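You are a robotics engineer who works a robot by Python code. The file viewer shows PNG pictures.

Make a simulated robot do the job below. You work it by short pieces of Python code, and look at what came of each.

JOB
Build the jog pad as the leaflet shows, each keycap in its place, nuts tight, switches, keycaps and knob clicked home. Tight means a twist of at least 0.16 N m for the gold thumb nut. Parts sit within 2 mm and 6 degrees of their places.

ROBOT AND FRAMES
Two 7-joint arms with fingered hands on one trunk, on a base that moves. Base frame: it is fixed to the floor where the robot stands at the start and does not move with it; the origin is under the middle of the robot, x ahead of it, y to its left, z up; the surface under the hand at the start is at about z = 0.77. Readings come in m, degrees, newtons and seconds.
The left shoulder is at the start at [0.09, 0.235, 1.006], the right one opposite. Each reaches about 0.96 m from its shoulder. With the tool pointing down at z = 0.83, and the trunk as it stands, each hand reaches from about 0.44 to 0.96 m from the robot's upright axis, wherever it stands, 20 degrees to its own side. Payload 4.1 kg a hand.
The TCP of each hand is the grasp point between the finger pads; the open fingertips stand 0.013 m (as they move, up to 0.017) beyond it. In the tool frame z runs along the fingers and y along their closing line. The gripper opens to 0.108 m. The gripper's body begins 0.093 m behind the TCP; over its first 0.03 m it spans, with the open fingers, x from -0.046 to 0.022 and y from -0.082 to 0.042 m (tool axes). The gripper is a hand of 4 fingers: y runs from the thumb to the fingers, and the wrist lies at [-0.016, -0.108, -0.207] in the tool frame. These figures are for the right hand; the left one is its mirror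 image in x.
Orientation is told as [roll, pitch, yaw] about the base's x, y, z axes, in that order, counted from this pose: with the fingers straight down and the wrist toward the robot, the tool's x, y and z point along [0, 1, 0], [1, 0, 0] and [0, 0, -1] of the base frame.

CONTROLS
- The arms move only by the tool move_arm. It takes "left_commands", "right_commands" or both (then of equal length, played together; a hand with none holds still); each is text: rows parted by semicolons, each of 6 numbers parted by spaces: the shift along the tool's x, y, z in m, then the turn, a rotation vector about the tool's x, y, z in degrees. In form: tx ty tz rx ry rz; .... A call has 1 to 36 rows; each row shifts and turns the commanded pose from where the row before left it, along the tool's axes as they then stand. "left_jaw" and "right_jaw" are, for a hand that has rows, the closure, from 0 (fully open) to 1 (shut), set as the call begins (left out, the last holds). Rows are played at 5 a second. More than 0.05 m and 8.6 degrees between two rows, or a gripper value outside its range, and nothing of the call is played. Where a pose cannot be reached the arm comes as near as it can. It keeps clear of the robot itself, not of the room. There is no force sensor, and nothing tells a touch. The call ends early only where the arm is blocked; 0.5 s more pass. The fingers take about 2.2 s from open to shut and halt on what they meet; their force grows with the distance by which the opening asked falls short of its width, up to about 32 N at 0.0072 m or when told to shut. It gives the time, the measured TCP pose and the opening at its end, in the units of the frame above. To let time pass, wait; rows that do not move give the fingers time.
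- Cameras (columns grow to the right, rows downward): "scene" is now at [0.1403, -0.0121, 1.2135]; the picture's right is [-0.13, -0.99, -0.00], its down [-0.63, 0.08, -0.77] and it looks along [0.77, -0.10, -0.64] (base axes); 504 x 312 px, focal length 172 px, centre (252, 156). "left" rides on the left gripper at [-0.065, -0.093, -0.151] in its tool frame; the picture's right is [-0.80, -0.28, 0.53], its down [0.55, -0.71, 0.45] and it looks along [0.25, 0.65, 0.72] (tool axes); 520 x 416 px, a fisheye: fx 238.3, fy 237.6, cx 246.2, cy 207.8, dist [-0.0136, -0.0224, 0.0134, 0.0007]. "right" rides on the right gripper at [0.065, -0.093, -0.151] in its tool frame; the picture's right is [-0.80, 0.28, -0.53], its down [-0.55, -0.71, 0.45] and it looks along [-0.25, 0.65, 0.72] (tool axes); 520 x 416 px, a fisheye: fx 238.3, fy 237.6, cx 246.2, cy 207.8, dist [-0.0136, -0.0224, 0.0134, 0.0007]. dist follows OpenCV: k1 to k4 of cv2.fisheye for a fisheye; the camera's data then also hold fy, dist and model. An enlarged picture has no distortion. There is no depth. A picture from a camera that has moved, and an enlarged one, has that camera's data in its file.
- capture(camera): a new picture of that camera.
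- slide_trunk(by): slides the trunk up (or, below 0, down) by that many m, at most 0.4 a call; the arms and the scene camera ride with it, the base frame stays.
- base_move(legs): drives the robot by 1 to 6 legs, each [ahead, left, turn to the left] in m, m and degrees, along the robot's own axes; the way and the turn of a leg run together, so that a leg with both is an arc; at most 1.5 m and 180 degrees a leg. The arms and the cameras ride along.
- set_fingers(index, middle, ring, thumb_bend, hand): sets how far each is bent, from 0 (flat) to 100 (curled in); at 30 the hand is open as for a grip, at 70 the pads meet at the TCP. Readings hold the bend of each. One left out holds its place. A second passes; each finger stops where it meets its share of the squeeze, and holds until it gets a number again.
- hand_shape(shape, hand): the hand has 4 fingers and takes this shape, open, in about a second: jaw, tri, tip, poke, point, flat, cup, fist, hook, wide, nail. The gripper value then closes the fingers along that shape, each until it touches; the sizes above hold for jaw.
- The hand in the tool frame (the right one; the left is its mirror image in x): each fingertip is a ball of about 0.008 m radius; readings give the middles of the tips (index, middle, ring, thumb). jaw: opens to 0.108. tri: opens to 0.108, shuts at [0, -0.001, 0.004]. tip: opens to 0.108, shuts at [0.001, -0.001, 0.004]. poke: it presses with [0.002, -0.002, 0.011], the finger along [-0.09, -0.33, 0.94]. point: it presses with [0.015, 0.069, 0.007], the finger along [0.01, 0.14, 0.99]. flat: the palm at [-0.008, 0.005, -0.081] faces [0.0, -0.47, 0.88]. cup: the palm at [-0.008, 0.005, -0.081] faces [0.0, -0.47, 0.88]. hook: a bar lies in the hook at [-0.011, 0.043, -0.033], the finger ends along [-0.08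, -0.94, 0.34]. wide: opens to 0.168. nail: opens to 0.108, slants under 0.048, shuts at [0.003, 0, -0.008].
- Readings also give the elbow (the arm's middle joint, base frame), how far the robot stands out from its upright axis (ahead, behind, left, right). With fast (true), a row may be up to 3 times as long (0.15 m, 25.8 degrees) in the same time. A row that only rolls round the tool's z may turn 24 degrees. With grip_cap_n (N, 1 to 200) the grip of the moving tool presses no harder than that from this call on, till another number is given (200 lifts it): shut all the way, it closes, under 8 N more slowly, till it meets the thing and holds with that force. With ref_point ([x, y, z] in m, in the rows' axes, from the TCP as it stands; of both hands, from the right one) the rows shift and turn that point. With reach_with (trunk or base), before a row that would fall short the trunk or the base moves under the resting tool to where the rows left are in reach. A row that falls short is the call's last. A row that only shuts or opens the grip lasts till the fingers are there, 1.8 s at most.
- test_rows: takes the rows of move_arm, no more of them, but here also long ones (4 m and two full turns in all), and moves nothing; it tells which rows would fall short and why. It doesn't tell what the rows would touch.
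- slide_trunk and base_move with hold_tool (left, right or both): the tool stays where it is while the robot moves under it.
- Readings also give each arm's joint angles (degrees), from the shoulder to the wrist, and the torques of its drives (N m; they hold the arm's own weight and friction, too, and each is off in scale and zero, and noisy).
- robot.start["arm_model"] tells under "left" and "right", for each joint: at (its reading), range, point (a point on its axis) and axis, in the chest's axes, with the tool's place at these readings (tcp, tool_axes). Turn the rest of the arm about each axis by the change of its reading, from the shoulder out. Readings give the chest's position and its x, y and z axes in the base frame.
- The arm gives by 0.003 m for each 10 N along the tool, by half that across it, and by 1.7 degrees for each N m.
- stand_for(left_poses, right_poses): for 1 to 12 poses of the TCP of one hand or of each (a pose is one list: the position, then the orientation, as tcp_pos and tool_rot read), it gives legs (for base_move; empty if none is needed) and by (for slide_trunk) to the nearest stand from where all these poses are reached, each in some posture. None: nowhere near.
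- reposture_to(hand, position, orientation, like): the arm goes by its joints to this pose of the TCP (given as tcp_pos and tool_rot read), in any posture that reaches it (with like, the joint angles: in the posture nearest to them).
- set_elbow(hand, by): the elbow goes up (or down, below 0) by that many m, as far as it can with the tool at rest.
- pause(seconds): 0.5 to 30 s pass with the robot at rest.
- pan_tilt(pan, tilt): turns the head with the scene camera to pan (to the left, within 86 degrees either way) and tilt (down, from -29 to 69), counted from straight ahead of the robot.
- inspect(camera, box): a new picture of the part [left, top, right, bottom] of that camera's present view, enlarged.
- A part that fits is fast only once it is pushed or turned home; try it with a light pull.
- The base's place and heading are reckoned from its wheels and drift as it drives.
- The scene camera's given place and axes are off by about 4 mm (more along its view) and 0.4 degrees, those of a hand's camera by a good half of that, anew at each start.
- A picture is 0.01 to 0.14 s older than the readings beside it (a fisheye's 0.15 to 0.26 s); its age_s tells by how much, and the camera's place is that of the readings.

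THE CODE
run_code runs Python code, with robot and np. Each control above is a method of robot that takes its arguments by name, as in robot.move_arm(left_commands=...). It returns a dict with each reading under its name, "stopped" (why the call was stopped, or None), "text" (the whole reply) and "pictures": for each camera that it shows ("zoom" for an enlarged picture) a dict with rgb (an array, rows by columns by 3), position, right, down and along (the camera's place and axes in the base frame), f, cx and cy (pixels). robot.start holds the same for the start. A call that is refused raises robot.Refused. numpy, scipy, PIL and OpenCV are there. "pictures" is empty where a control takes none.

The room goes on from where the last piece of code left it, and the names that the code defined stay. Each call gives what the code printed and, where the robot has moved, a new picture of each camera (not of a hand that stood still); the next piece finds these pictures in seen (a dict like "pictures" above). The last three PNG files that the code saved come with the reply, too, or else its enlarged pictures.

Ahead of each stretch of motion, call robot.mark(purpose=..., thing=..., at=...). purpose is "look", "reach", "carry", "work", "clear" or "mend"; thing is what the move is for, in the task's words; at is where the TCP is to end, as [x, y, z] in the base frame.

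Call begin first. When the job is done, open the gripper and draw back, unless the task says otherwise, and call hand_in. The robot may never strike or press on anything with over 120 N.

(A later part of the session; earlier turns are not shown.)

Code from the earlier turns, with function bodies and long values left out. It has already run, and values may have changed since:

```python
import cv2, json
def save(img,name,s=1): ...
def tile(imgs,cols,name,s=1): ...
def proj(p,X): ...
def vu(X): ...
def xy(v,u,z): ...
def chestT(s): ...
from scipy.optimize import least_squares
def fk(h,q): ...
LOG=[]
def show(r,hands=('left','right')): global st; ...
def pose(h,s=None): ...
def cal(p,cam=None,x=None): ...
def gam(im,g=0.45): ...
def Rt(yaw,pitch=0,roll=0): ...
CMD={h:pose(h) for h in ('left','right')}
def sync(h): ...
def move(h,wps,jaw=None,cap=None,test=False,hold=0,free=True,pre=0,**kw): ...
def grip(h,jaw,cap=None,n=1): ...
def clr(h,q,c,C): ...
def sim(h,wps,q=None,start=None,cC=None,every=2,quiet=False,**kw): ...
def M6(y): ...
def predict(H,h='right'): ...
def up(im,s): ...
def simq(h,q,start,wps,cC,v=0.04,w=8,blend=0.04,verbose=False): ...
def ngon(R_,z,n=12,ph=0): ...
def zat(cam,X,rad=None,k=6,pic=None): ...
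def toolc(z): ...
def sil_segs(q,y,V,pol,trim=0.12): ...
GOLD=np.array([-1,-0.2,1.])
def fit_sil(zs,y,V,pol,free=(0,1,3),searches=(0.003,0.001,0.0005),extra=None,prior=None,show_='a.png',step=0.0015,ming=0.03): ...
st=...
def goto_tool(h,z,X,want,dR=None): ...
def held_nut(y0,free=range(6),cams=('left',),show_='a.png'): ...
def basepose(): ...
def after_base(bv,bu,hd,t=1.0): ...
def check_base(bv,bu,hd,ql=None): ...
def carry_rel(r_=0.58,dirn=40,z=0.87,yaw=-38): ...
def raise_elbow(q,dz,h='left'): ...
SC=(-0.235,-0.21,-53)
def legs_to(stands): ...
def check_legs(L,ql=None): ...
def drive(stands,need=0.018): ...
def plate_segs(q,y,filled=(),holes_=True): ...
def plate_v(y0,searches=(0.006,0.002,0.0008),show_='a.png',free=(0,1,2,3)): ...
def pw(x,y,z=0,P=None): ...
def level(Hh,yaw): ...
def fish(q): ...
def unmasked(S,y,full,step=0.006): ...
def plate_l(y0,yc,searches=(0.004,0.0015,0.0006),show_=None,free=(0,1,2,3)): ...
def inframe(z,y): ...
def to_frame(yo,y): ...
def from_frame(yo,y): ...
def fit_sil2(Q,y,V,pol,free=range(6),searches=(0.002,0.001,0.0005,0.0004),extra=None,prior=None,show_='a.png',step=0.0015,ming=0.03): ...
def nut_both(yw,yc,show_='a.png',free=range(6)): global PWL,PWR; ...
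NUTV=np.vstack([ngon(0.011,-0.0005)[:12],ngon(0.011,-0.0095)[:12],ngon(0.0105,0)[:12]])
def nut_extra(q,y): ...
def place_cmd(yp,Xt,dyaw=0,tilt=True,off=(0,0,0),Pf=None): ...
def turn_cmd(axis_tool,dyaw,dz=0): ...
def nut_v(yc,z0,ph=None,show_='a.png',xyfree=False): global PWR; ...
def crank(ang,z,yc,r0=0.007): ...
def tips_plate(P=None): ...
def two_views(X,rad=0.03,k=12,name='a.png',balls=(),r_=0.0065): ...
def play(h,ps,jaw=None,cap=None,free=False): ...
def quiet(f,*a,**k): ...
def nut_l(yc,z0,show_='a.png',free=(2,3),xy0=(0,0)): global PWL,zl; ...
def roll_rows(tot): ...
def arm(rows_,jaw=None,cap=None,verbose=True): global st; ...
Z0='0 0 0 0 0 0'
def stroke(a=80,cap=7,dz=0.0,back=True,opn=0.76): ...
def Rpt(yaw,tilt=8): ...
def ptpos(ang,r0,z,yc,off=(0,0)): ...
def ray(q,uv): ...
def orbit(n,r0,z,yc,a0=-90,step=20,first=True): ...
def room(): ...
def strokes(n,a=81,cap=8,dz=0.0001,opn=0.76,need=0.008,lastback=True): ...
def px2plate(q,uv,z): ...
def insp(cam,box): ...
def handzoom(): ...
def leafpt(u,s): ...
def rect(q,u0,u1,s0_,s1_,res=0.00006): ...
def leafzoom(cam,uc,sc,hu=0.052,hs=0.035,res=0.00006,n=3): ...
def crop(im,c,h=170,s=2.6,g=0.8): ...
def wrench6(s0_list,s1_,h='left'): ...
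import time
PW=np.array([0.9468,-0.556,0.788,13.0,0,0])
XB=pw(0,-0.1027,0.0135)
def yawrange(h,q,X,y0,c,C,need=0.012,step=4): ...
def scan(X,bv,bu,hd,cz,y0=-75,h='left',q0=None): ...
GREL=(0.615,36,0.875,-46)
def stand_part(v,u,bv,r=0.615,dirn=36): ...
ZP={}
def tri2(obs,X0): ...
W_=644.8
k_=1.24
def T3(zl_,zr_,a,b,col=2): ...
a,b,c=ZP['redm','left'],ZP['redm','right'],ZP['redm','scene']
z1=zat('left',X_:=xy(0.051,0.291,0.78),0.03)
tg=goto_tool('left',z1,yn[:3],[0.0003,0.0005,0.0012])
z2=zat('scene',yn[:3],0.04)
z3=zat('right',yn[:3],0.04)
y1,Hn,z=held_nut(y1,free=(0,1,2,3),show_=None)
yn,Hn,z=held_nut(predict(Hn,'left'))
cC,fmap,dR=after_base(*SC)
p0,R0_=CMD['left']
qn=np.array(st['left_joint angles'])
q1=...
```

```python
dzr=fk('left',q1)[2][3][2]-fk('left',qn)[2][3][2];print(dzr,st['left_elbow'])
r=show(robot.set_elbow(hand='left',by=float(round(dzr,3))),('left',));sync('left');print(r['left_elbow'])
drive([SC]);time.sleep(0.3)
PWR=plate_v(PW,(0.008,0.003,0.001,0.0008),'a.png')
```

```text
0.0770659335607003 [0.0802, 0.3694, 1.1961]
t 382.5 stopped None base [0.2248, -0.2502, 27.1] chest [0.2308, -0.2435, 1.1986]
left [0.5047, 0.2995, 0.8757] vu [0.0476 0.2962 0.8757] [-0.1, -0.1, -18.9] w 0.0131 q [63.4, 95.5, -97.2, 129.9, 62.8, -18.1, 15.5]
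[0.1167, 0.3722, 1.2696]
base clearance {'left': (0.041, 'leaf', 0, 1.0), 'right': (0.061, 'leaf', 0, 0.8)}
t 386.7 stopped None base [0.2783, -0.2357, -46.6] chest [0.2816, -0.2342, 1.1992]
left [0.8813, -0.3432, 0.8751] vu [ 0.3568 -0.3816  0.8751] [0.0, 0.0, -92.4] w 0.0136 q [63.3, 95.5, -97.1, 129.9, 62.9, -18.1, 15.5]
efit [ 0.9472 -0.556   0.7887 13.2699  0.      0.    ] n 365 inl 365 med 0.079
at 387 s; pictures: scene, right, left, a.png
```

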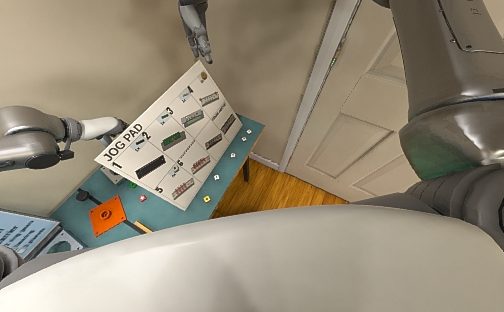

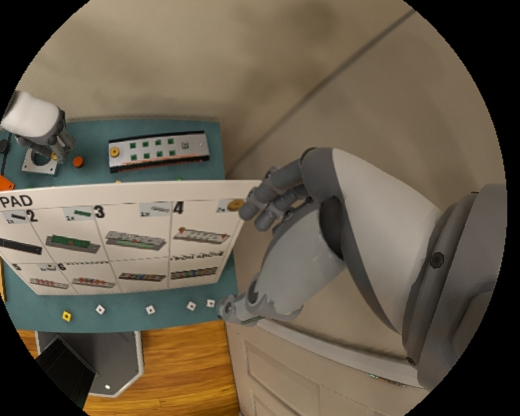

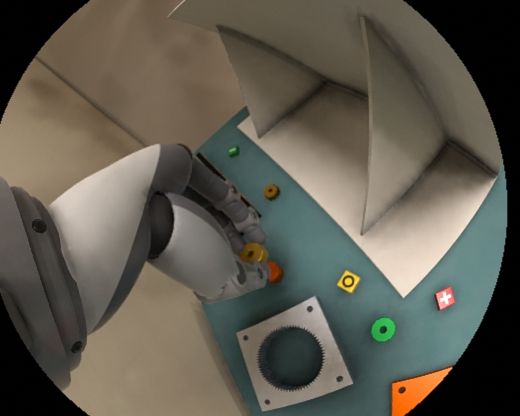

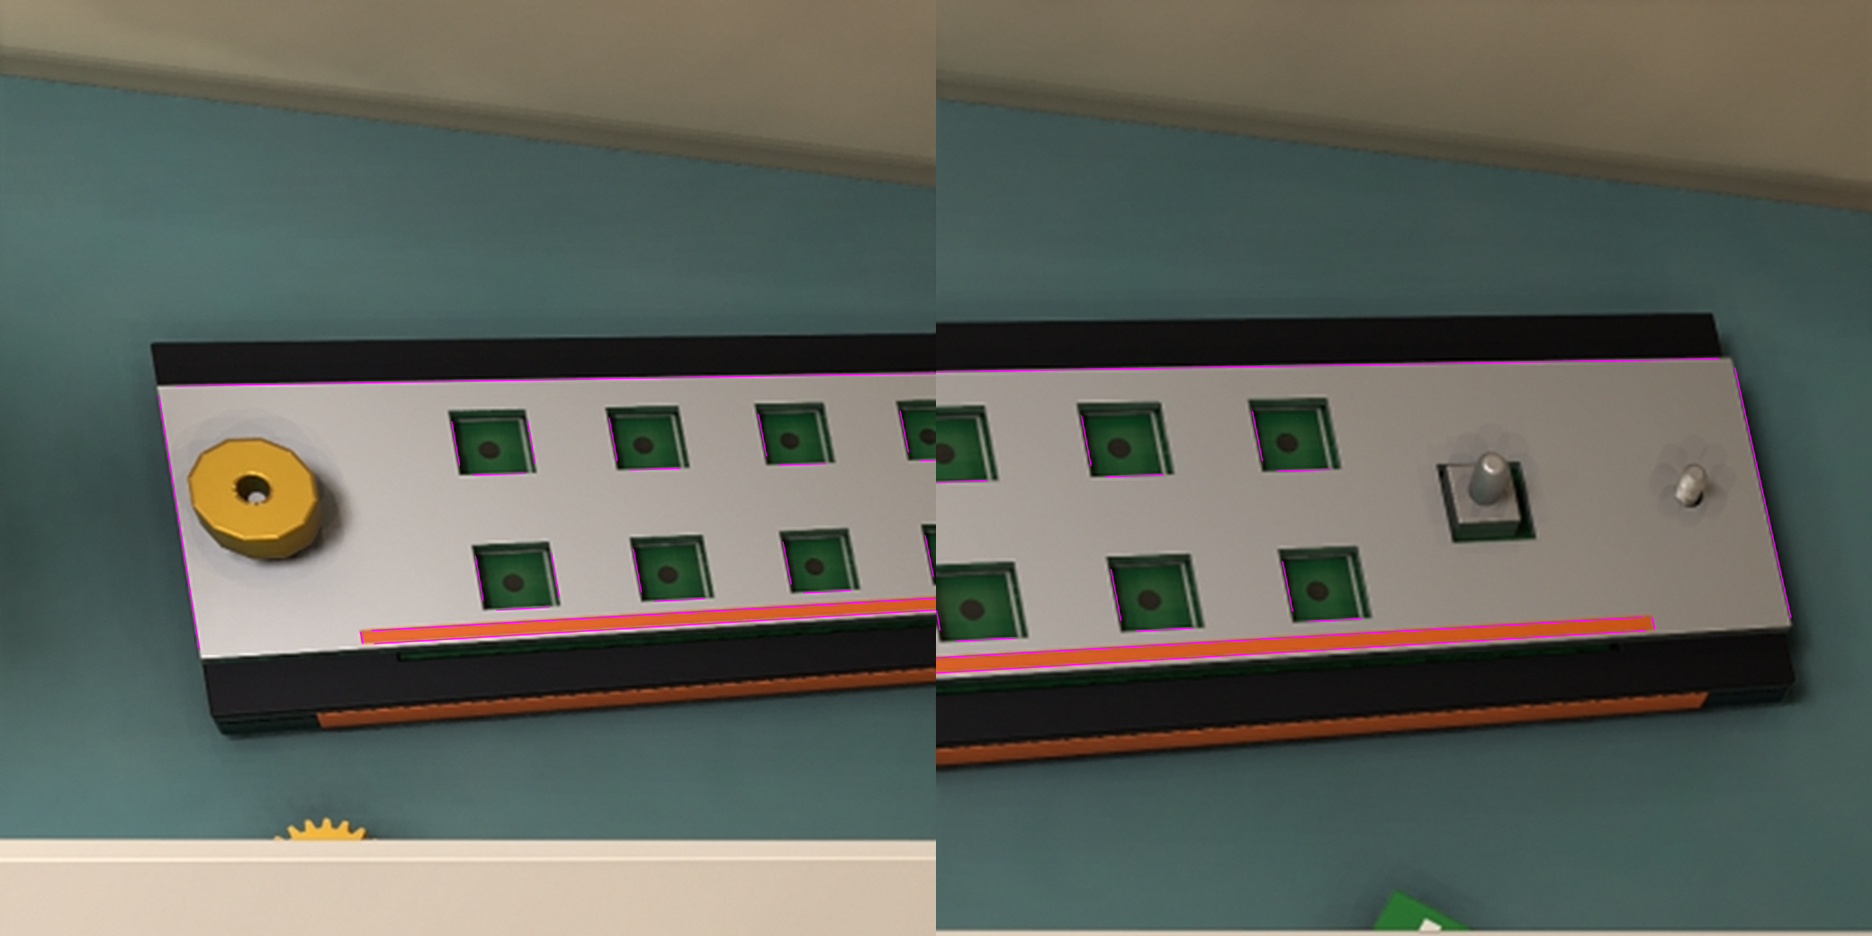

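```python
PW=PWR.copy();PW[2]=0.788;CY=PW[3]
Rn=level(Hn,-30);pn=pw(0,-0.1027,0.008+0.008+0.013)-Rn@Hn[0]
w=[(pn+[-0.01,0.10,0.035],Rt(-68)),(pn+[0,0,0.02],level(Hn,-42)),(pn,Rn)]
q,e=sim('left',w,v=0.04,w=8,blend=0.03,every=2)
c_,C_=chestT(st);c_=c_+[0.0025,0.0007,-0.0036];print(yawrange('left',q,XB,-30,c_,C_))
```

```text
0 [ 0.36  -0.396  0.874] [ 63  93 -96 128  61 -20  20] ((0.058, 'leaf'), (0.073, 'back'), (0.042, 'leaf')) 
2 [ 0.377 -0.461  0.867] [ 62  84 -91 121  53 -26  35] ((0.057, 'leaf'), (0.067, 'back'), (0.047, 'leaf')) 
4 [ 0.396 -0.533  0.86 ] [ 63  74 -87 112  50 -32  45] ((0.056, 'back'), (0.062, 'back'), (0.054, 'leaf')) 
6 [ 0.412 -0.604  0.853] [ 64  64 -85 101  49 -38  52] ((0.058, 'back'), (0.061, 'back'), (0.041, 'back')) 
8 [ 0.413 -0.662  0.844] [ 64  53 -82  93  43 -49  67] ((0.049, 'leaf'), (0.084, 'leaf'), (0.033, 'back')) 
10 [ 0.413 -0.699  0.828] [ 65  45 -81  84  39 -58  80] ((0.035, 'leaf'), (0.058, 'leaf'), (0.03, 'back')) 
12 [ 0.413 -0.702  0.818] [ 64  42 -80  82  37 -63  87] ((0.031, 'leaf'), (0.048, 'leaf'), (0.03, 'back')) 
rows 13 worst (0.03, 'back', 2, 10) end [ 64  42 -80  82  37 -63  87] 
[(-10, '0g2'), (-94, '1back')]
at 387 s; pictures: none, as the robot has not moved
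```

```python
move('left',w,v=0.04,w=8,blend=0.03,free=False);time.sleep(0.4);print(room())
PWL=PW.copy()
ynp,Hn,zl=nut_both(predict(Hn,'left'),-0.1027)
```

```text
t 389.8 stopped None base [0.2783, -0.2356, -46.6] chest [0.2829, -0.2349, 1.1992]
left [0.9687, -0.6538, 0.8194] vu [ 0.4121 -0.6994  0.8194] [-0.9, -0.3, -30.1] w 0.0121 q [62.9, 42.4, -79.0, 83.0, 36.2, -63.3, 86.7]
  rows 13 err mm [-1.   2.1  1. ] deg [-0.09  0.01 -0.1 ] [65.0, 65.0, 100.0, 65.0]
(0.03, 'back')
efit [ 0.9476 -0.5545  0.7883 13.4394  0.      0.    ] n 223 inl 206 med 0.045
efit [ 0.9468 -0.556   0.7887 13.6078  0.      0.    ] n 82 inl 30 med 0.474
efit [ -0.0035  -0.1012   0.0316 -62.0419   0.834    3.482 ] n 43 inl 37 med 0.062
nut bottom rel stud (mm) [-3.01  1.92 21.63] axis [-2.7 -2.4] phase -62.0 in tool [ 0.0001 -0.0003 -0.0002]
at 390 s; pictures: scene, left, a.png
```

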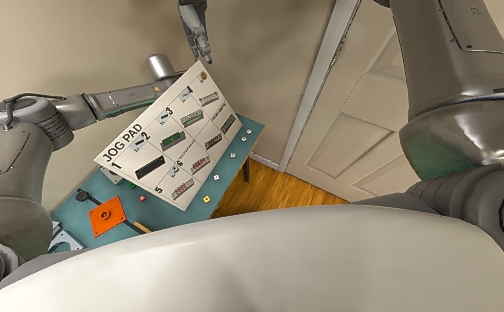

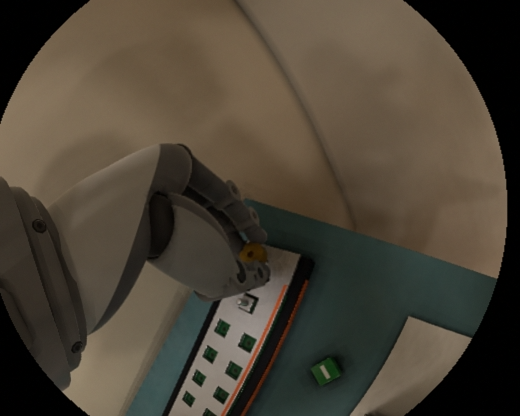

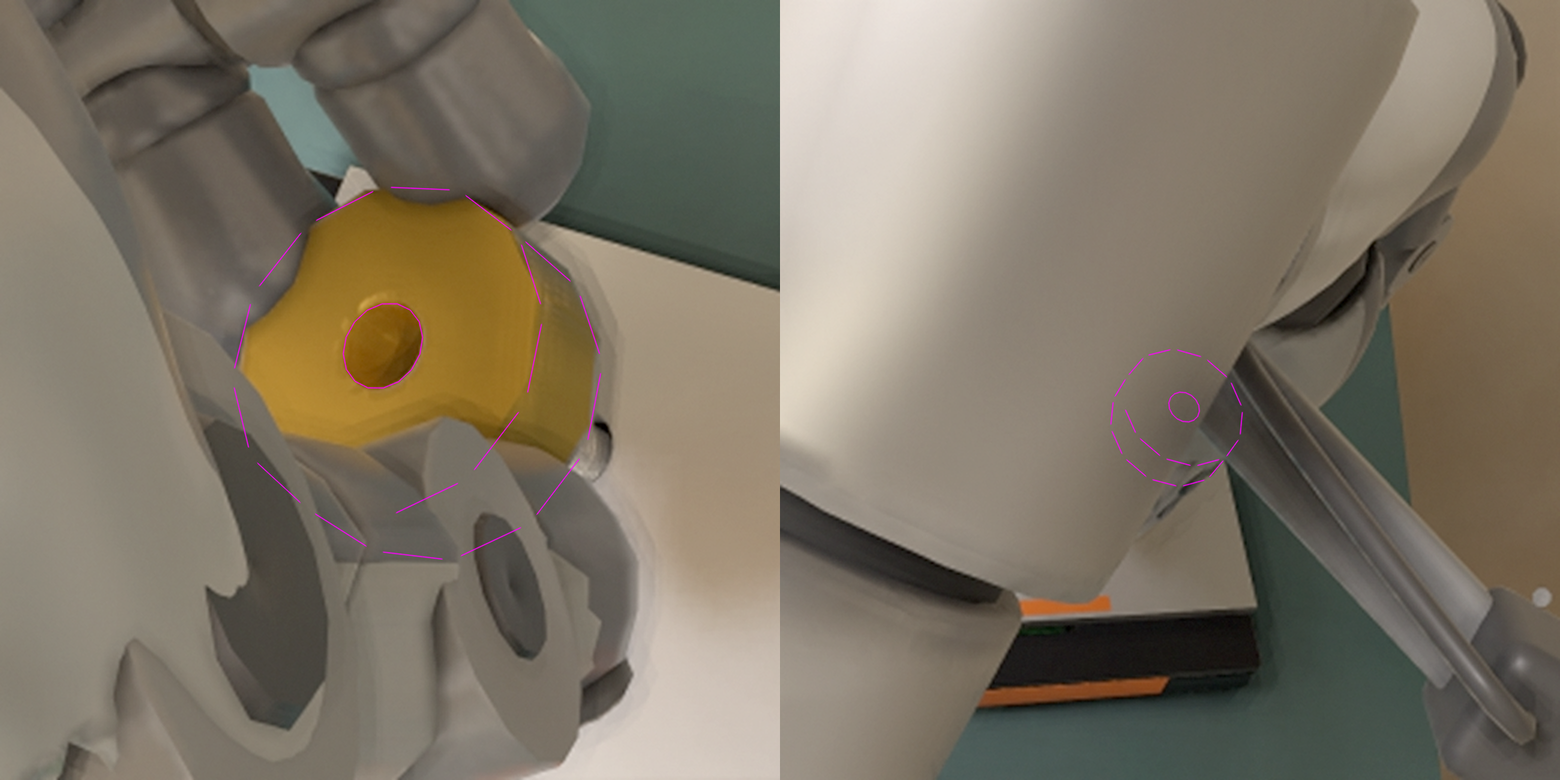

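```python
NT=np.array([0.0004,0.0002,0.0006])
def nut_to(z_top,yaw,dxy=(0,0)):
    """command that puts the nut's top (NT in the tool) on the right stud's axis"""
    pt,Rt_=toolc(zl);pc_,Rc_=CMD['left'];Rn=Rt(yaw);dR=Rn@Rc_.T
    return pc_+(pw(dxy[0],-0.1027+dxy[1],z_top,PWL)-dR@Rt_@NT)-pt,Rn
def nut_look(show_='a.png'):
    global PWL,zl
    time.sleep(0.3);PWL=plate_l(PWL,-0.1027);p,R=pose('left');zl=zat('left',p-[0,0,0.008],0.03);pt,Rt_=toolc(zl);q=inframe(zl,PWL)
    Xn=(pt+Rt_@NT-PWL[:3])@M6(PWL);print('nut top in plate frame rel stud (mm)',np.round((Xn-[0,-0.1027,0])*1000,2),'tool tilt',np.round(np.degrees((M6(PWL).T@Rt_)[:2,2]),2))
    im=up(gam(q['rgb'],0.6),2)
    for P_ in (ngon(0.0028,0,24)+Xn,ngon(0.011,-0.0005,24)+Xn,ngon(0.0028,0,24)+[0,-0.1027,0],ngon(0.0025,0.008,24)+[0,-0.1027,0]):
        cv2.polylines(im,[(proj(q,P_)*2*16).astype(np.int32)],True,(255,0,255),1,cv2.LINE_AA,4)
    if show_: save(im,show_,0.8)
    return Xn
Xn=nut_look('b.png')
move('left',[nut_to(0.0225,-14)],v=0.005,w=6,free=False);print(room())
Xn=nut_look()
```

```text
efit [ 0.9476 -0.5548  0.7884 13.4357  0.      0.    ] n 222 inl 202 med 0.042
nut top in plate frame rel stud (mm) [-2.89  1.63 30.82] tool tilt [-0.43 -0.72]
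t 391.3 stopped None base [0.2783, -0.2356, -46.6] chest [0.2827, -0.2349, 1.1996]
left [0.972, -0.6577, 0.8108] vu [ 0.4149 -0.7037  0.8108] [0.0, 0.0, -14.0] w 0.0127 q [63.7, 37.2, -78.6, 77.6, 36.6, -73.9, 98.3]
  rows 5 err mm [-1.  -0.7  0.8] deg [-0. -0. -0.] [65.0, 65.0, 100.0, 65.0]
(0.019, 'leaf')
efit [ 0.9472 -0.5557  0.7872 13.5592  0.      0.    ] n 261 inl 257 med 0.034
nut top in plate frame rel stud (mm) [-0.4  -0.29 23.45] tool tilt [-0.11  0.06]
at 391 s; pictures: scene, left, b.png, a.png
```

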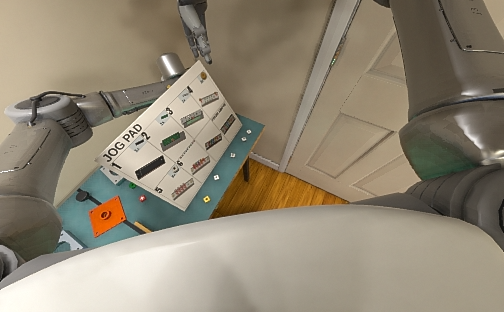

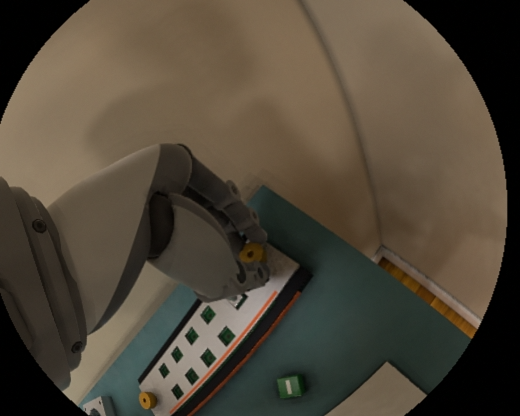

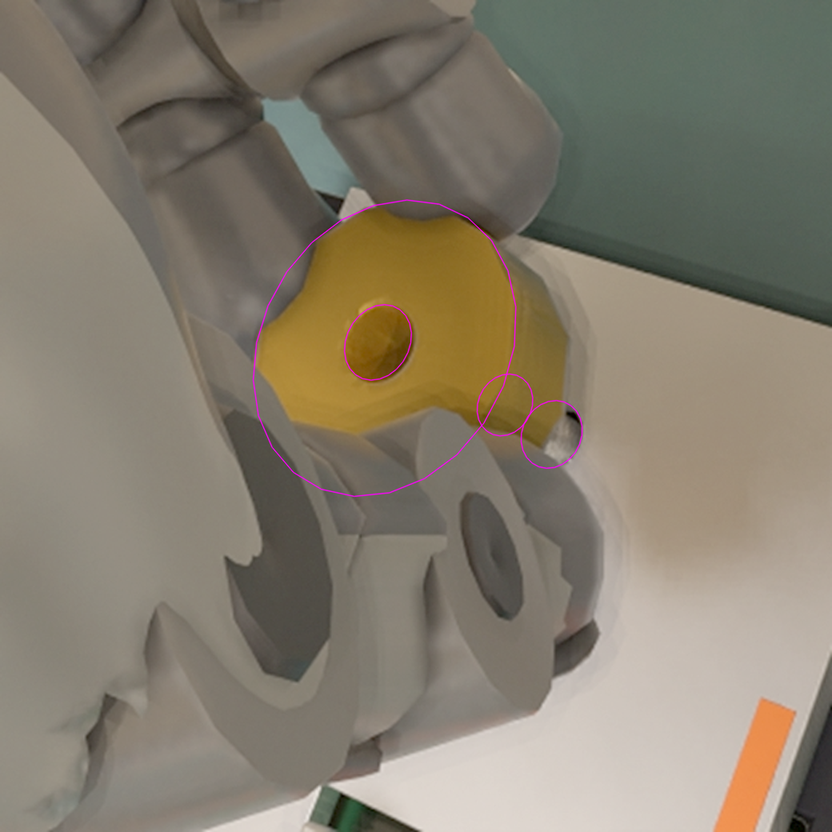

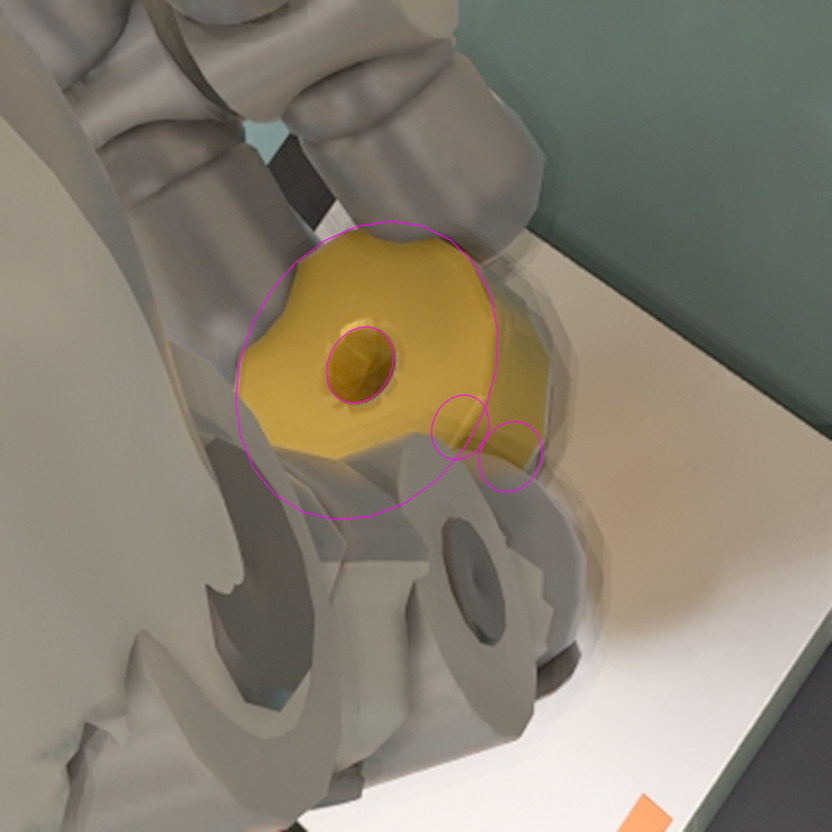

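```python
tq0=st
move('left',[nut_to(0.0152,-14)],v=0.002,free=False);print(wrench6([tq0],st)[0])
Xn=nut_look('b.png')
y2=nut_l(-0.1027,0.017)
```

```text
t 393.2 stopped None base [0.2783, -0.2356, -46.6] chest [0.2825, -0.2345, 1.1996]
left [0.9722, -0.656, 0.8035] vu [ 0.4153 -0.702   0.8035] [0.0, -0.1, -14.0] w 0.012 q [63.1, 36.7, -78.7, 76.6, 36.1, -73.1, 98.3]
  rows 7 err mm [-1.1  0.6  1.7] deg [-0.02 -0.1   0.  ] [66.0, 65.0, 100.0, 66.0]
[-2.66  1.38  4.14 -0.    0.    0.07]
efit [ 0.9479 -0.5556  0.7868 13.2893  0.      0.    ] n 250 inl 246 med 0.043
nut top in plate frame rel stud (mm) [ 0.73  0.01 15.73] tool tilt [-0.04  0.09]
nut_l gap 7.34 phase 17.8 xy [0. 0.] n 42 inl 30 med 0.14 | others [(np.float64(7.42), np.float64(10.7), 'n 45 inl 29 med 0.166'), (np.float64(7.42), np.float64(10.2), 'n 43 inl 27 med 0.162'), (np.float64(7.25), np.float64(26.8), 'n 41 inl 26 med 0.201')]
   nut top in tool [ 0.0001 -0.0004 -0.0009] PWL [ 0.9479 -0.5556  0.7867 13.2863]
at 393 s; pictures: scene, left, b.png, a.png
```

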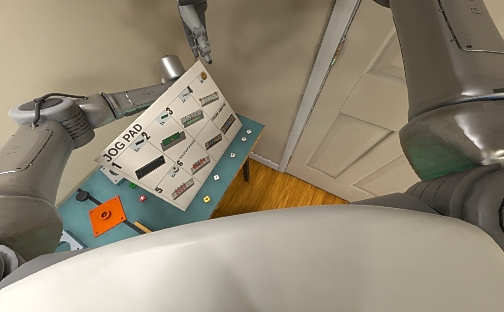

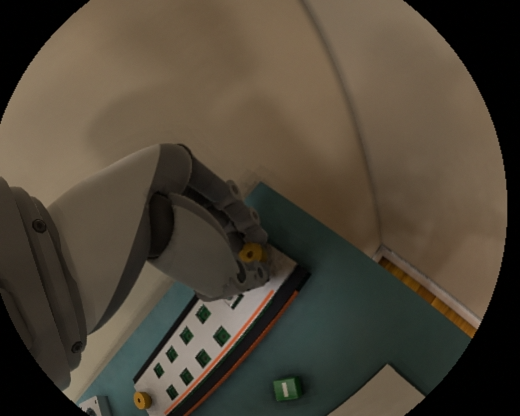

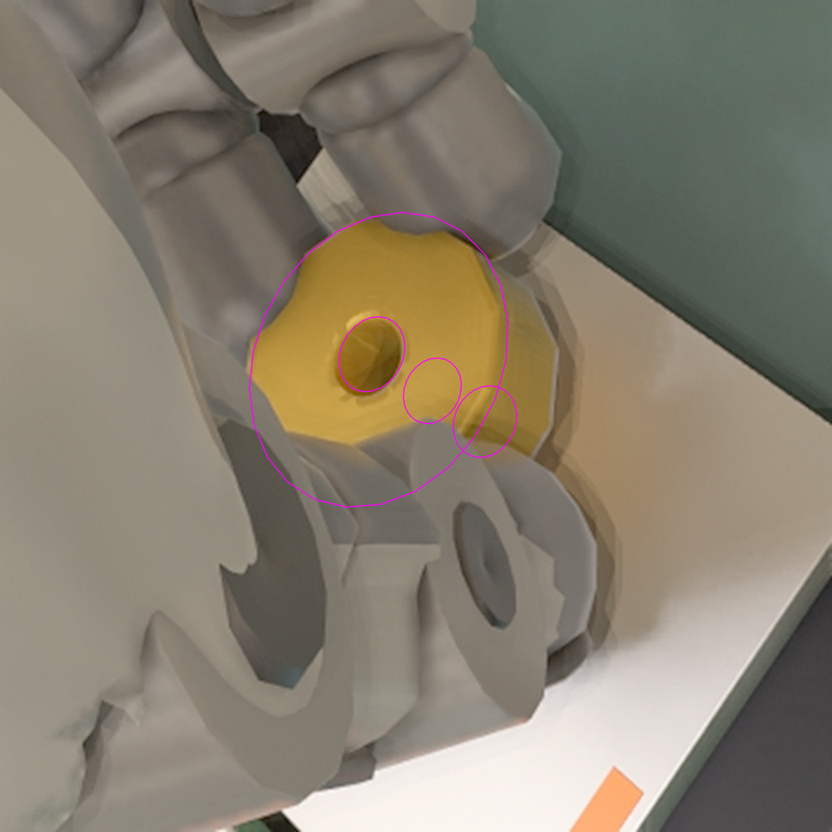

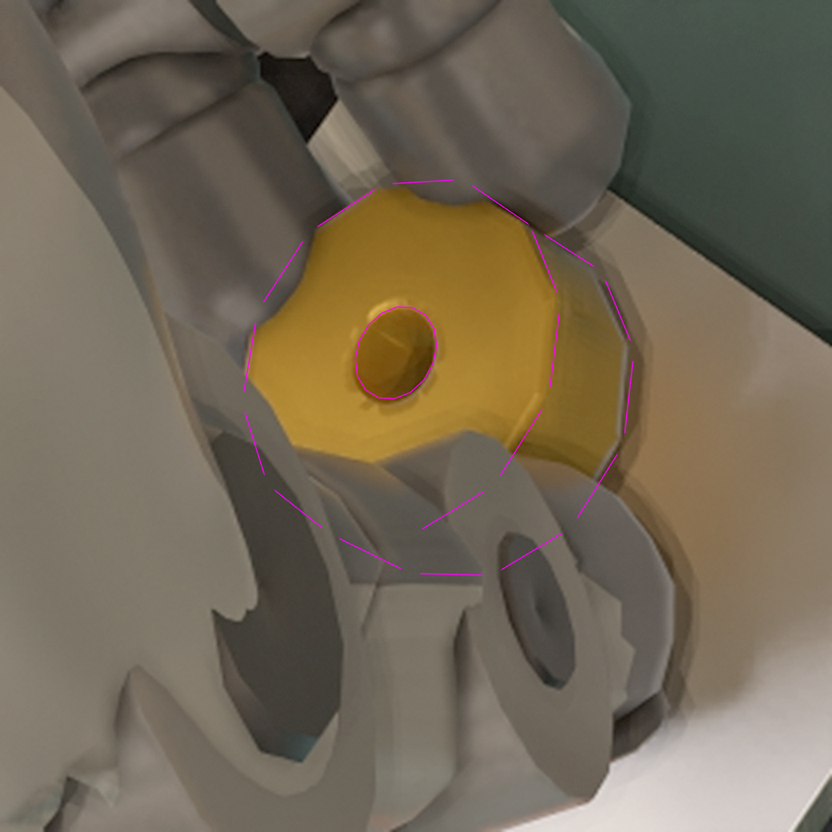

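```python
robot.mark(purpose='work',thing='second gold thumb nut',at=[float(x) for x in CMD['left'][0]])
arm(roll_rows(20)+'; '+roll_rows(20));time.sleep(0.3);print(room())
y2=nut_l(-0.1027,0.017,show_=None)
PWR=PWL.copy()
Xq=np.array([-0.005,-0.075,0.018])
zl2=zat('left',pw(*Xq,PWL),0.04);zr=zat('right',pw(*Xq,PWR),k=10)
tile([up(gam(z['rgb'],0.6),2) for z in (zl2,zr)],2,'a.png',0.9)
```

```text
t 394.3 None [0.9721, -0.6565, 0.8031] [0.0, -0.3, -54.1] w 0.0135 [66.0, 65.0, 100.0, 65.0] tq [-0.78, 0.95, 0.3] q [ 64  46 -84  81  43 -44  64]
(0.032, 'back')
nut_l gap 6.84 phase 11.8 xy [0. 0.] n 45 inl 28 med 0.203 | others [(np.float64(6.85), np.float64(18.6), 'n 43 inl 26 med 0.198'), (np.float64(6.71), np.float64(11.8), 'n 43 inl 25 med 0.196'), (np.float64(6.86), np.float64(18.8), 'n 43 inl 24 med 0.198')]
   nut top in tool [ 0.0002 -0.0009 -0.0009] PWL [ 0.9477 -0.5545  0.7864 13.4034]
at 394 s; pictures: scene, left, a.png
```

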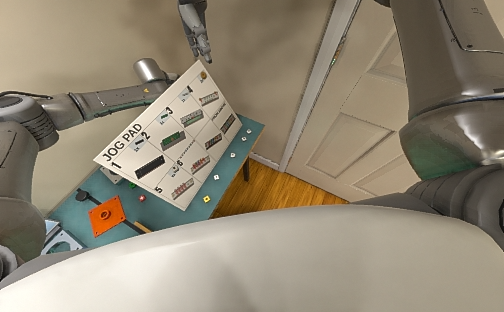

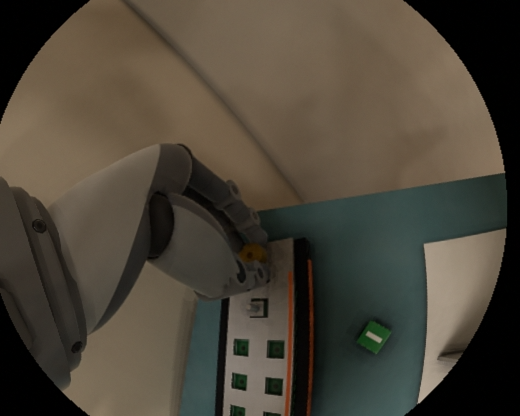

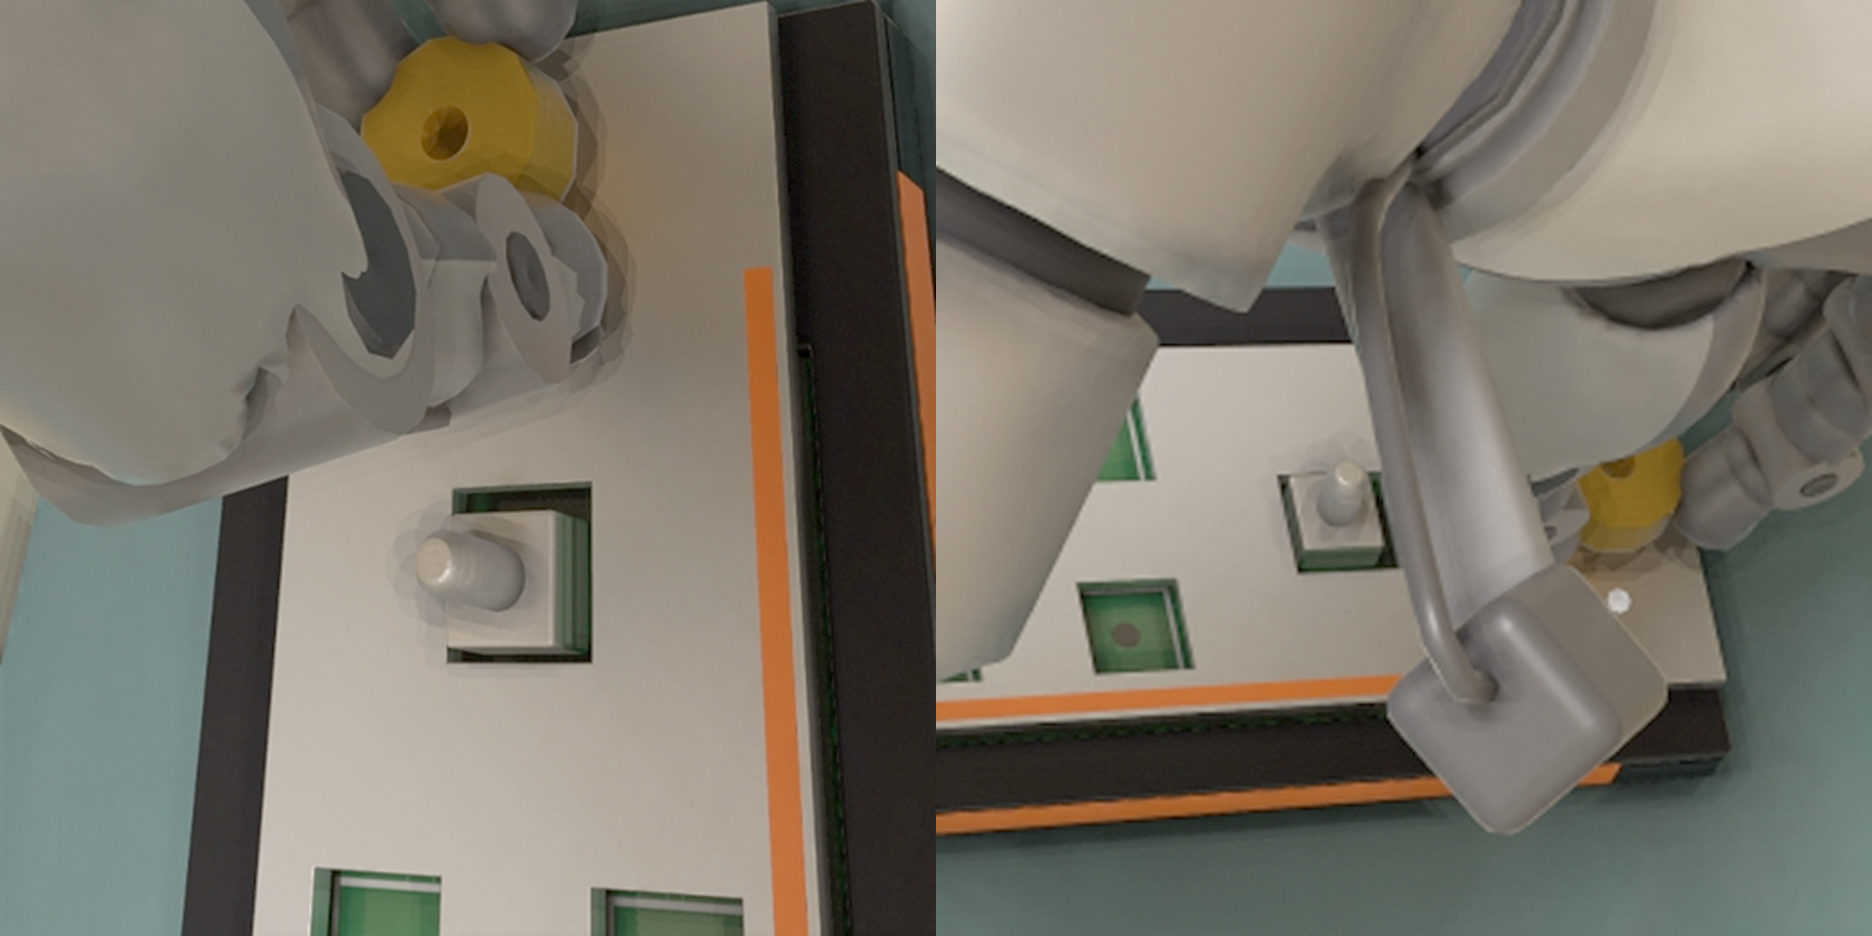

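```python
sp=Ls=[L for L in LOG if L.get('clock')==377.8][0];pP,RP=pose('left',sp);print(sp['left_fingertips'][3])
qs=cal(z2)
def ray_tool(q,u,v,p,R):
    o,d=ray(q,u,v);return R.T@(o-p),R.T@d
def onx(od,x): o,d=od;return o+d*(x-o[0])/d[0]
tipS=onx(ray_tool(qs,292/1.4,280/1.4,pP,RP),0.0015);print('tip by scene',tipS);off_=np.array(sp['left_fingertips'][3])-tipS
pt,Rt_=toolc(zl2);odL=ray_tool(cal(zl2),527/1.8,277/1.8,pt,Rt_)
for x in (-0.009,-0.006,-0.003,0,0.003): print(x,'scene IP cap',onx(ray_tool(qs,198/1.4,292/1.4,pP,RP),x)+off_*[0,1,1],' left IP cap (gripping)',onx(odL,x))
im=up(gam(z2['rgb'],0.7),3)
for y in (-0.02,-0.03,-0.04,-0.05,-0.06):
    for z in (0.01,0,-0.01,-0.02,-0.03):
        uv=proj(qs,(pP+RP@(np.array([0.003,y,z])-off_))[None])[0]*3;cv2.circle(im,tuple(int(t) for t in uv),3,(255,0,0),-1)
        if z==0.01: cv2.putText(im,str(y),(int(uv[0])-20,int(uv[1])+20),0,0.5,(255,255,0),1)
save(im,'a.png',1)
```

```text
[0.0026, -0.0256, 0.0024]
tip by scene [ 0.0015 -0.0268  0.0069]
-0.009 scene IP cap [-0.009  -0.0364 -0.0234]  left IP cap (gripping) [-0.009  -0.0274 -0.0164]
-0.006 scene IP cap [-0.006  -0.0366 -0.02  ]  left IP cap (gripping) [-0.006  -0.0237 -0.009 ]
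-0.003 scene IP cap [-0.003  -0.0368 -0.0166]  left IP cap (gripping) [-0.003  -0.02   -0.0016]
0 scene IP cap [ 0.     -0.037  -0.0132]  left IP cap (gripping) [ 0.     -0.0164  0.0058]
0.003 scene IP cap [ 0.003  -0.0372 -0.0098]  left IP cap (gripping) [ 0.003  -0.0127  0.0132]
at 394 s; pictures: a.png
```

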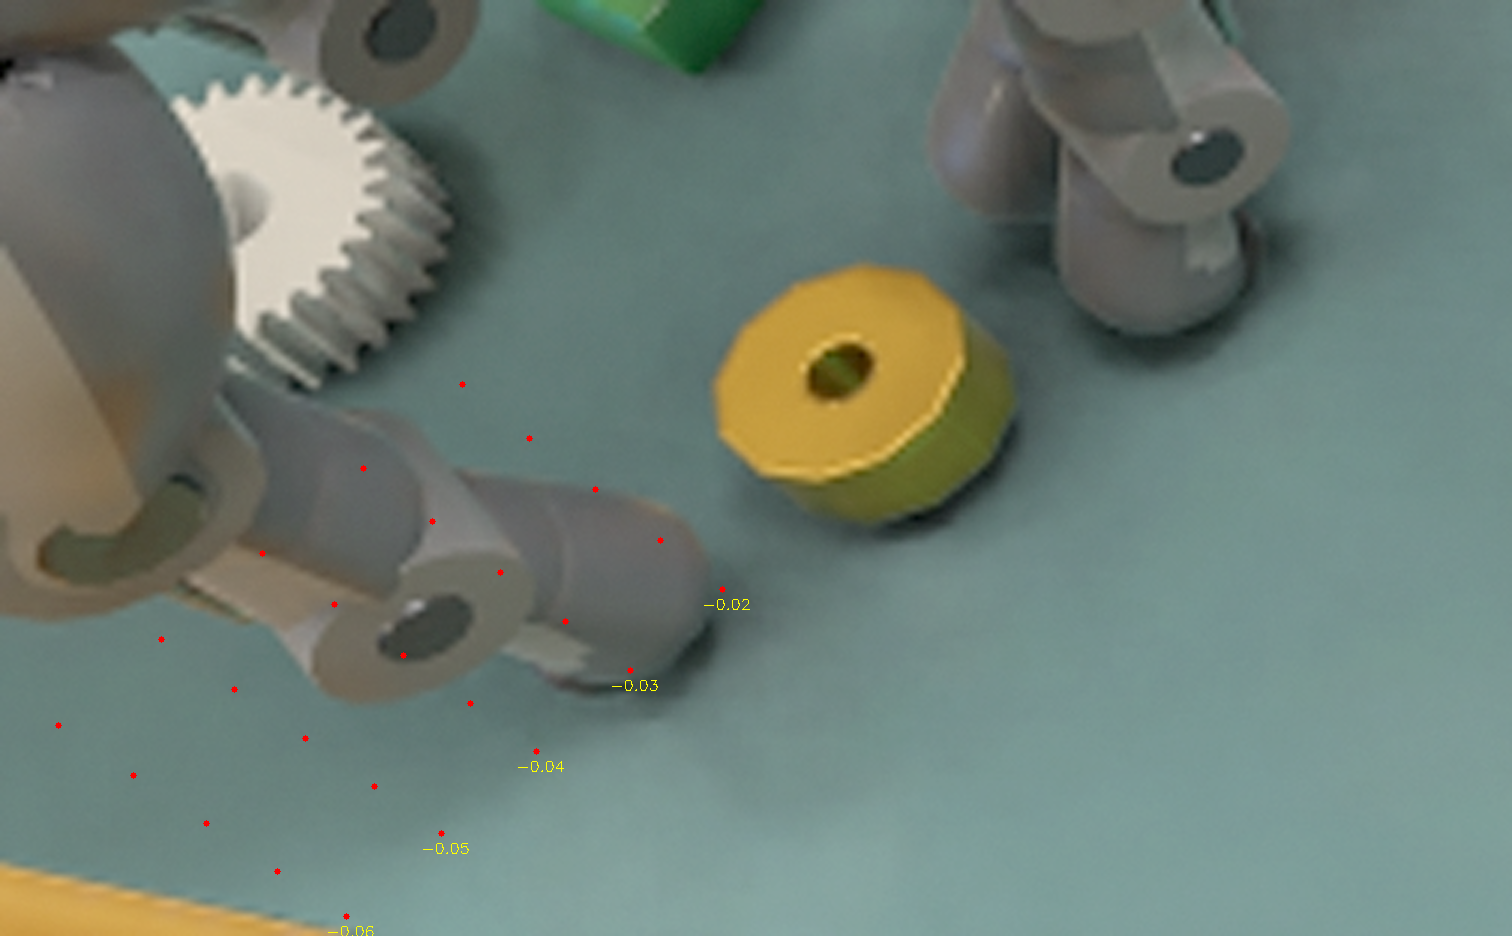

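```python
arm(roll_rows(38));print(room())
arm(Z0+'; '+roll_rows(-78),0.76);time.sleep(0.3);print(room())
y2=nut_l(-0.1027,0.0168,show_=None)
strokes(3,a=78,dz=0,need=0.01);time.sleep(0.3)
y2=nut_l(-0.1027,y2[2]-0.0005)
```

```text
t 395.5 None [0.9714, -0.6565, 0.8024] [0.1, -0.6, -92.1] w 0.0134 [67.0, 66.0, 100.0, 64.0] tq [-0.43, 1.65, 0.22] q [ 71  46 -87  71  96 -30 -11]
(0.019, 'back')
t 397.9 None [0.9714, -0.6569, 0.8025] [-0.6, 0.0, -14.0] w 0.0259 [60.0, 61.0, 95.0, 61.0] tq [-1.43, 0.34, 0.21] q [ 62  37 -77  77  35 -73  98]
(0.02, 'g2')
nut_l gap 7.07 phase 27.6 xy [0. 0.] n 63 inl 39 med 0.155 | others [(np.float64(7.06), np.float64(28.1), 'n 59 inl 29 med 0.262'), (np.float64(7.05), np.float64(26.2), 'n 63 inl 29 med 0.284'), (np.float64(7.03), np.float64(26.2), 'n 63 inl 28 med 0.275')]
   nut top in tool [ 0.0006 -0.0006 -0.0018] PWL [ 0.9438 -0.5561  0.788  14.2018]
402.3 (0.02, 'back') (0.017, 'leaf') tq -0.06 yaw -92.0 -13.9 w 0.0141 0.0244 [ 61  36 -76  77  34 -74  97]
406.9 (0.019, 'back') (0.009, 'leaf') tq 0.22 yaw -92.0 -14.0 w 0.014 0.0274 [ 60  36 -73  76  33 -75  96]
too near
nut_l gap 6.76 phase 20.5 xy [0. 0.] n 62 inl 29 med 0.256 | others [(np.float64(6.66), np.float64(7.3), 'n 60 inl 27 med 0.285'), (np.float64(6.63), np.float64(11.8), 'n 62 inl 26 med 0.281'), (np.float64(6.7), np.float64(26.1), 'n 62 inl 25 med 0.305')]
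   nut top in tool [ 0.0007  0.0005 -0.0013] PWL [ 0.9453 -0.556   0.7878 14.7397]
at 407 s; pictures: scene, left, a.png
```

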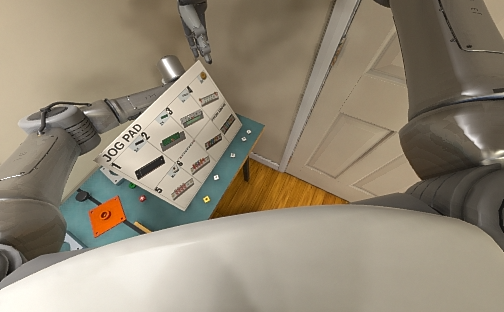

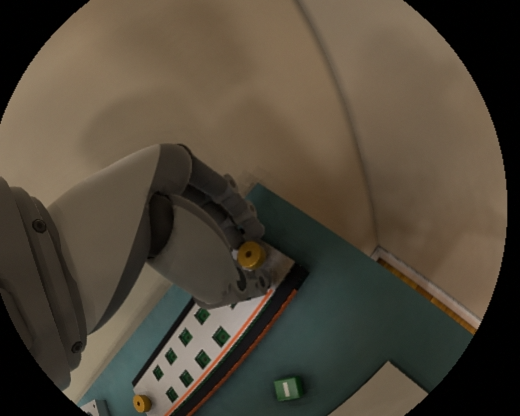

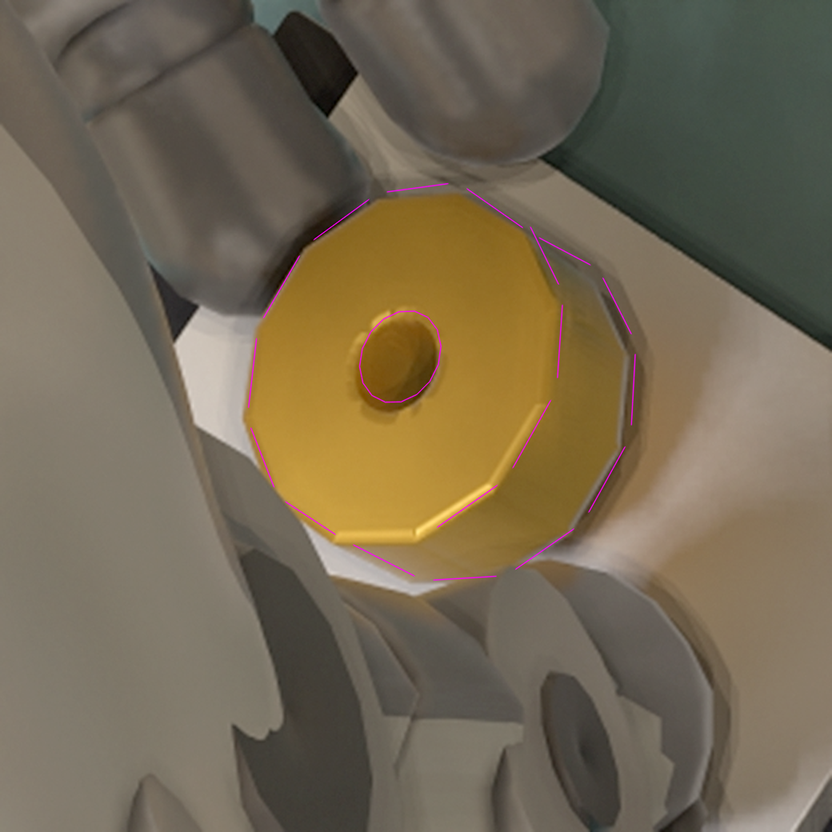

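```python
c_,C_=chestT(st);c_=c_+[0.0025,0.0007,-0.0036];qn=np.array(st['left_joint angles']);Xc=CMD['left'][0]
for dz in (0.04,0.06,0.08,0.1):
    q1=raise_elbow(qn,dz);print(dz,np.round(q1),min(clr('left',q1,c_,C_)),yawrange('left',q1,Xc,-14,c_,C_))
    simq('left',q1,CMD['left'],[(Xc,Rt(-92))],(c_,C_),w=20)
```

```text
0.04 [ 67.  38. -85.  78.  39. -70. 103.] (0.024, 'g2') [(2, '0leaf'), (-94, '1back')]
  n 6 worst (0.019, 'back', 1, 5) margin 48 maxstep 36 end [ 74  45 -93  70 102 -28 -13] 
0.06 [ 70.  39. -92.  78.  42. -67. 106.] (0.027, 'leaf') [(2, '0leaf'), (-94, '1back')]
  n 6 worst (0.018, 'back', 1, 5) margin 41 maxstep 43 end [ 76  44 -97  69 107 -25 -14] 
0.08 [ 74.  39. -98.  79.  45. -65. 109.] (0.028, 'back') [(2, '0leaf'), (-94, '1back')]
  n 6 worst (0.018, 'back', 1, 5) margin 33 maxstep 51 end [ 77  44 -99  69 109 -24 -15] 
0.1 [  77.   39. -104.   79.   48.  -61.  113.] (0.027, 'leaf') [(-2, '0leaf'), (-82, 'lim')]
  n 6 worst (0.013, 'back', 1, 5) margin 1 maxstep 24 end [  91   36 -145   66   49   20   71]
at 407 s; pictures: none, as the robot has not moved
```

```python
def elbow(by):
    pc=CMD['left'];r=show(robot.set_elbow(hand='left',by=by),('left',));CMD['left']=pc;print(room())
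elbow(0.06)
strokes(8,a=78,dz=0,need=0.013);time.sleep(0.3)
y2=nut_l(-0.1027,y2[2]-0.001);print(st['left_fingertips'])
```

```text
t 408.0 stopped None base [0.2783, -0.2356, -46.6] chest [0.2824, -0.2343, 1.1993]
left [0.9714, -0.6567, 0.8025] vu [ 0.4144 -0.7026  0.8025] [-0.2, 0.0, -14.1] w 0.0274 q [69.8, 38.6, -90.8, 78.2, 42.0, -68.0, 105.3]
(0.026, 'leaf')
412.9 (0.019, 'back') (0.026, 'leaf') tq 0.08 yaw -92.0 -14.0 w 0.0121 0.0268 [ 69  38 -90  78  42 -68 105]
418.3 (0.017, 'back') (0.023, 'g2') tq 0.24 yaw -92.1 -14.1 w 0.0154 0.0271 [ 67  38 -86  78  39 -70 103]
423.1 (0.018, 'back') (0.024, 'g2') tq 0.16 yaw -91.8 -14.0 w 0.0159 0.0247 [ 65  38 -83  77  38 -71 101]
428.3 (0.018, 'back') (0.022, 'g2') tq 0.13 yaw -92.4 -13.8 w 0.0131 0.0277 [ 64  37 -80  77  37 -72 100]
433.6 (0.017, 'back') (0.02, 'g2') tq 0.33 yaw -91.9 -14.2 w 0.0153 0.0277 [ 62  37 -78  77  35 -73  98]
438.6 (0.018, 'back') (0.017, 'leaf') tq 0.26 yaw -92.2 -13.8 w 0.016 0.0246 [ 62  36 -76  77  34 -74  97]
443.1 (0.016, 'back') (0.008, 'leaf') tq 0.25 yaw -92.1 -14.2 w 0.0115 0.0265 [ 60  35 -73  76  32 -75  95]
too near
nut_l gap 5.62 phase 2.8 xy [0. 0.] n 47 inl 18 med 0.311 | others [(np.float64(5.66), np.float64(3.4), 'n 46 inl 16 med 0.311'), (np.float64(5.46), np.float64(8.0), 'n 49 inl 18 med 0.351'), (np.float64(5.4), np.float64(5.2), 'n 50 inl 16 med 0.37')]
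   nut top in tool [-0.0061 -0.0027 -0.0017] PWL [ 0.9414 -0.5616  0.7891 13.4016]
[[-0.0099, 0.0207, 0.0039], [0.0099, 0.0212, 0.0046], [0.0265, -0.008, -0.0604], [0.0008, -0.0208, 0.0026]]
at 443 s; pictures: scene, a.png
```

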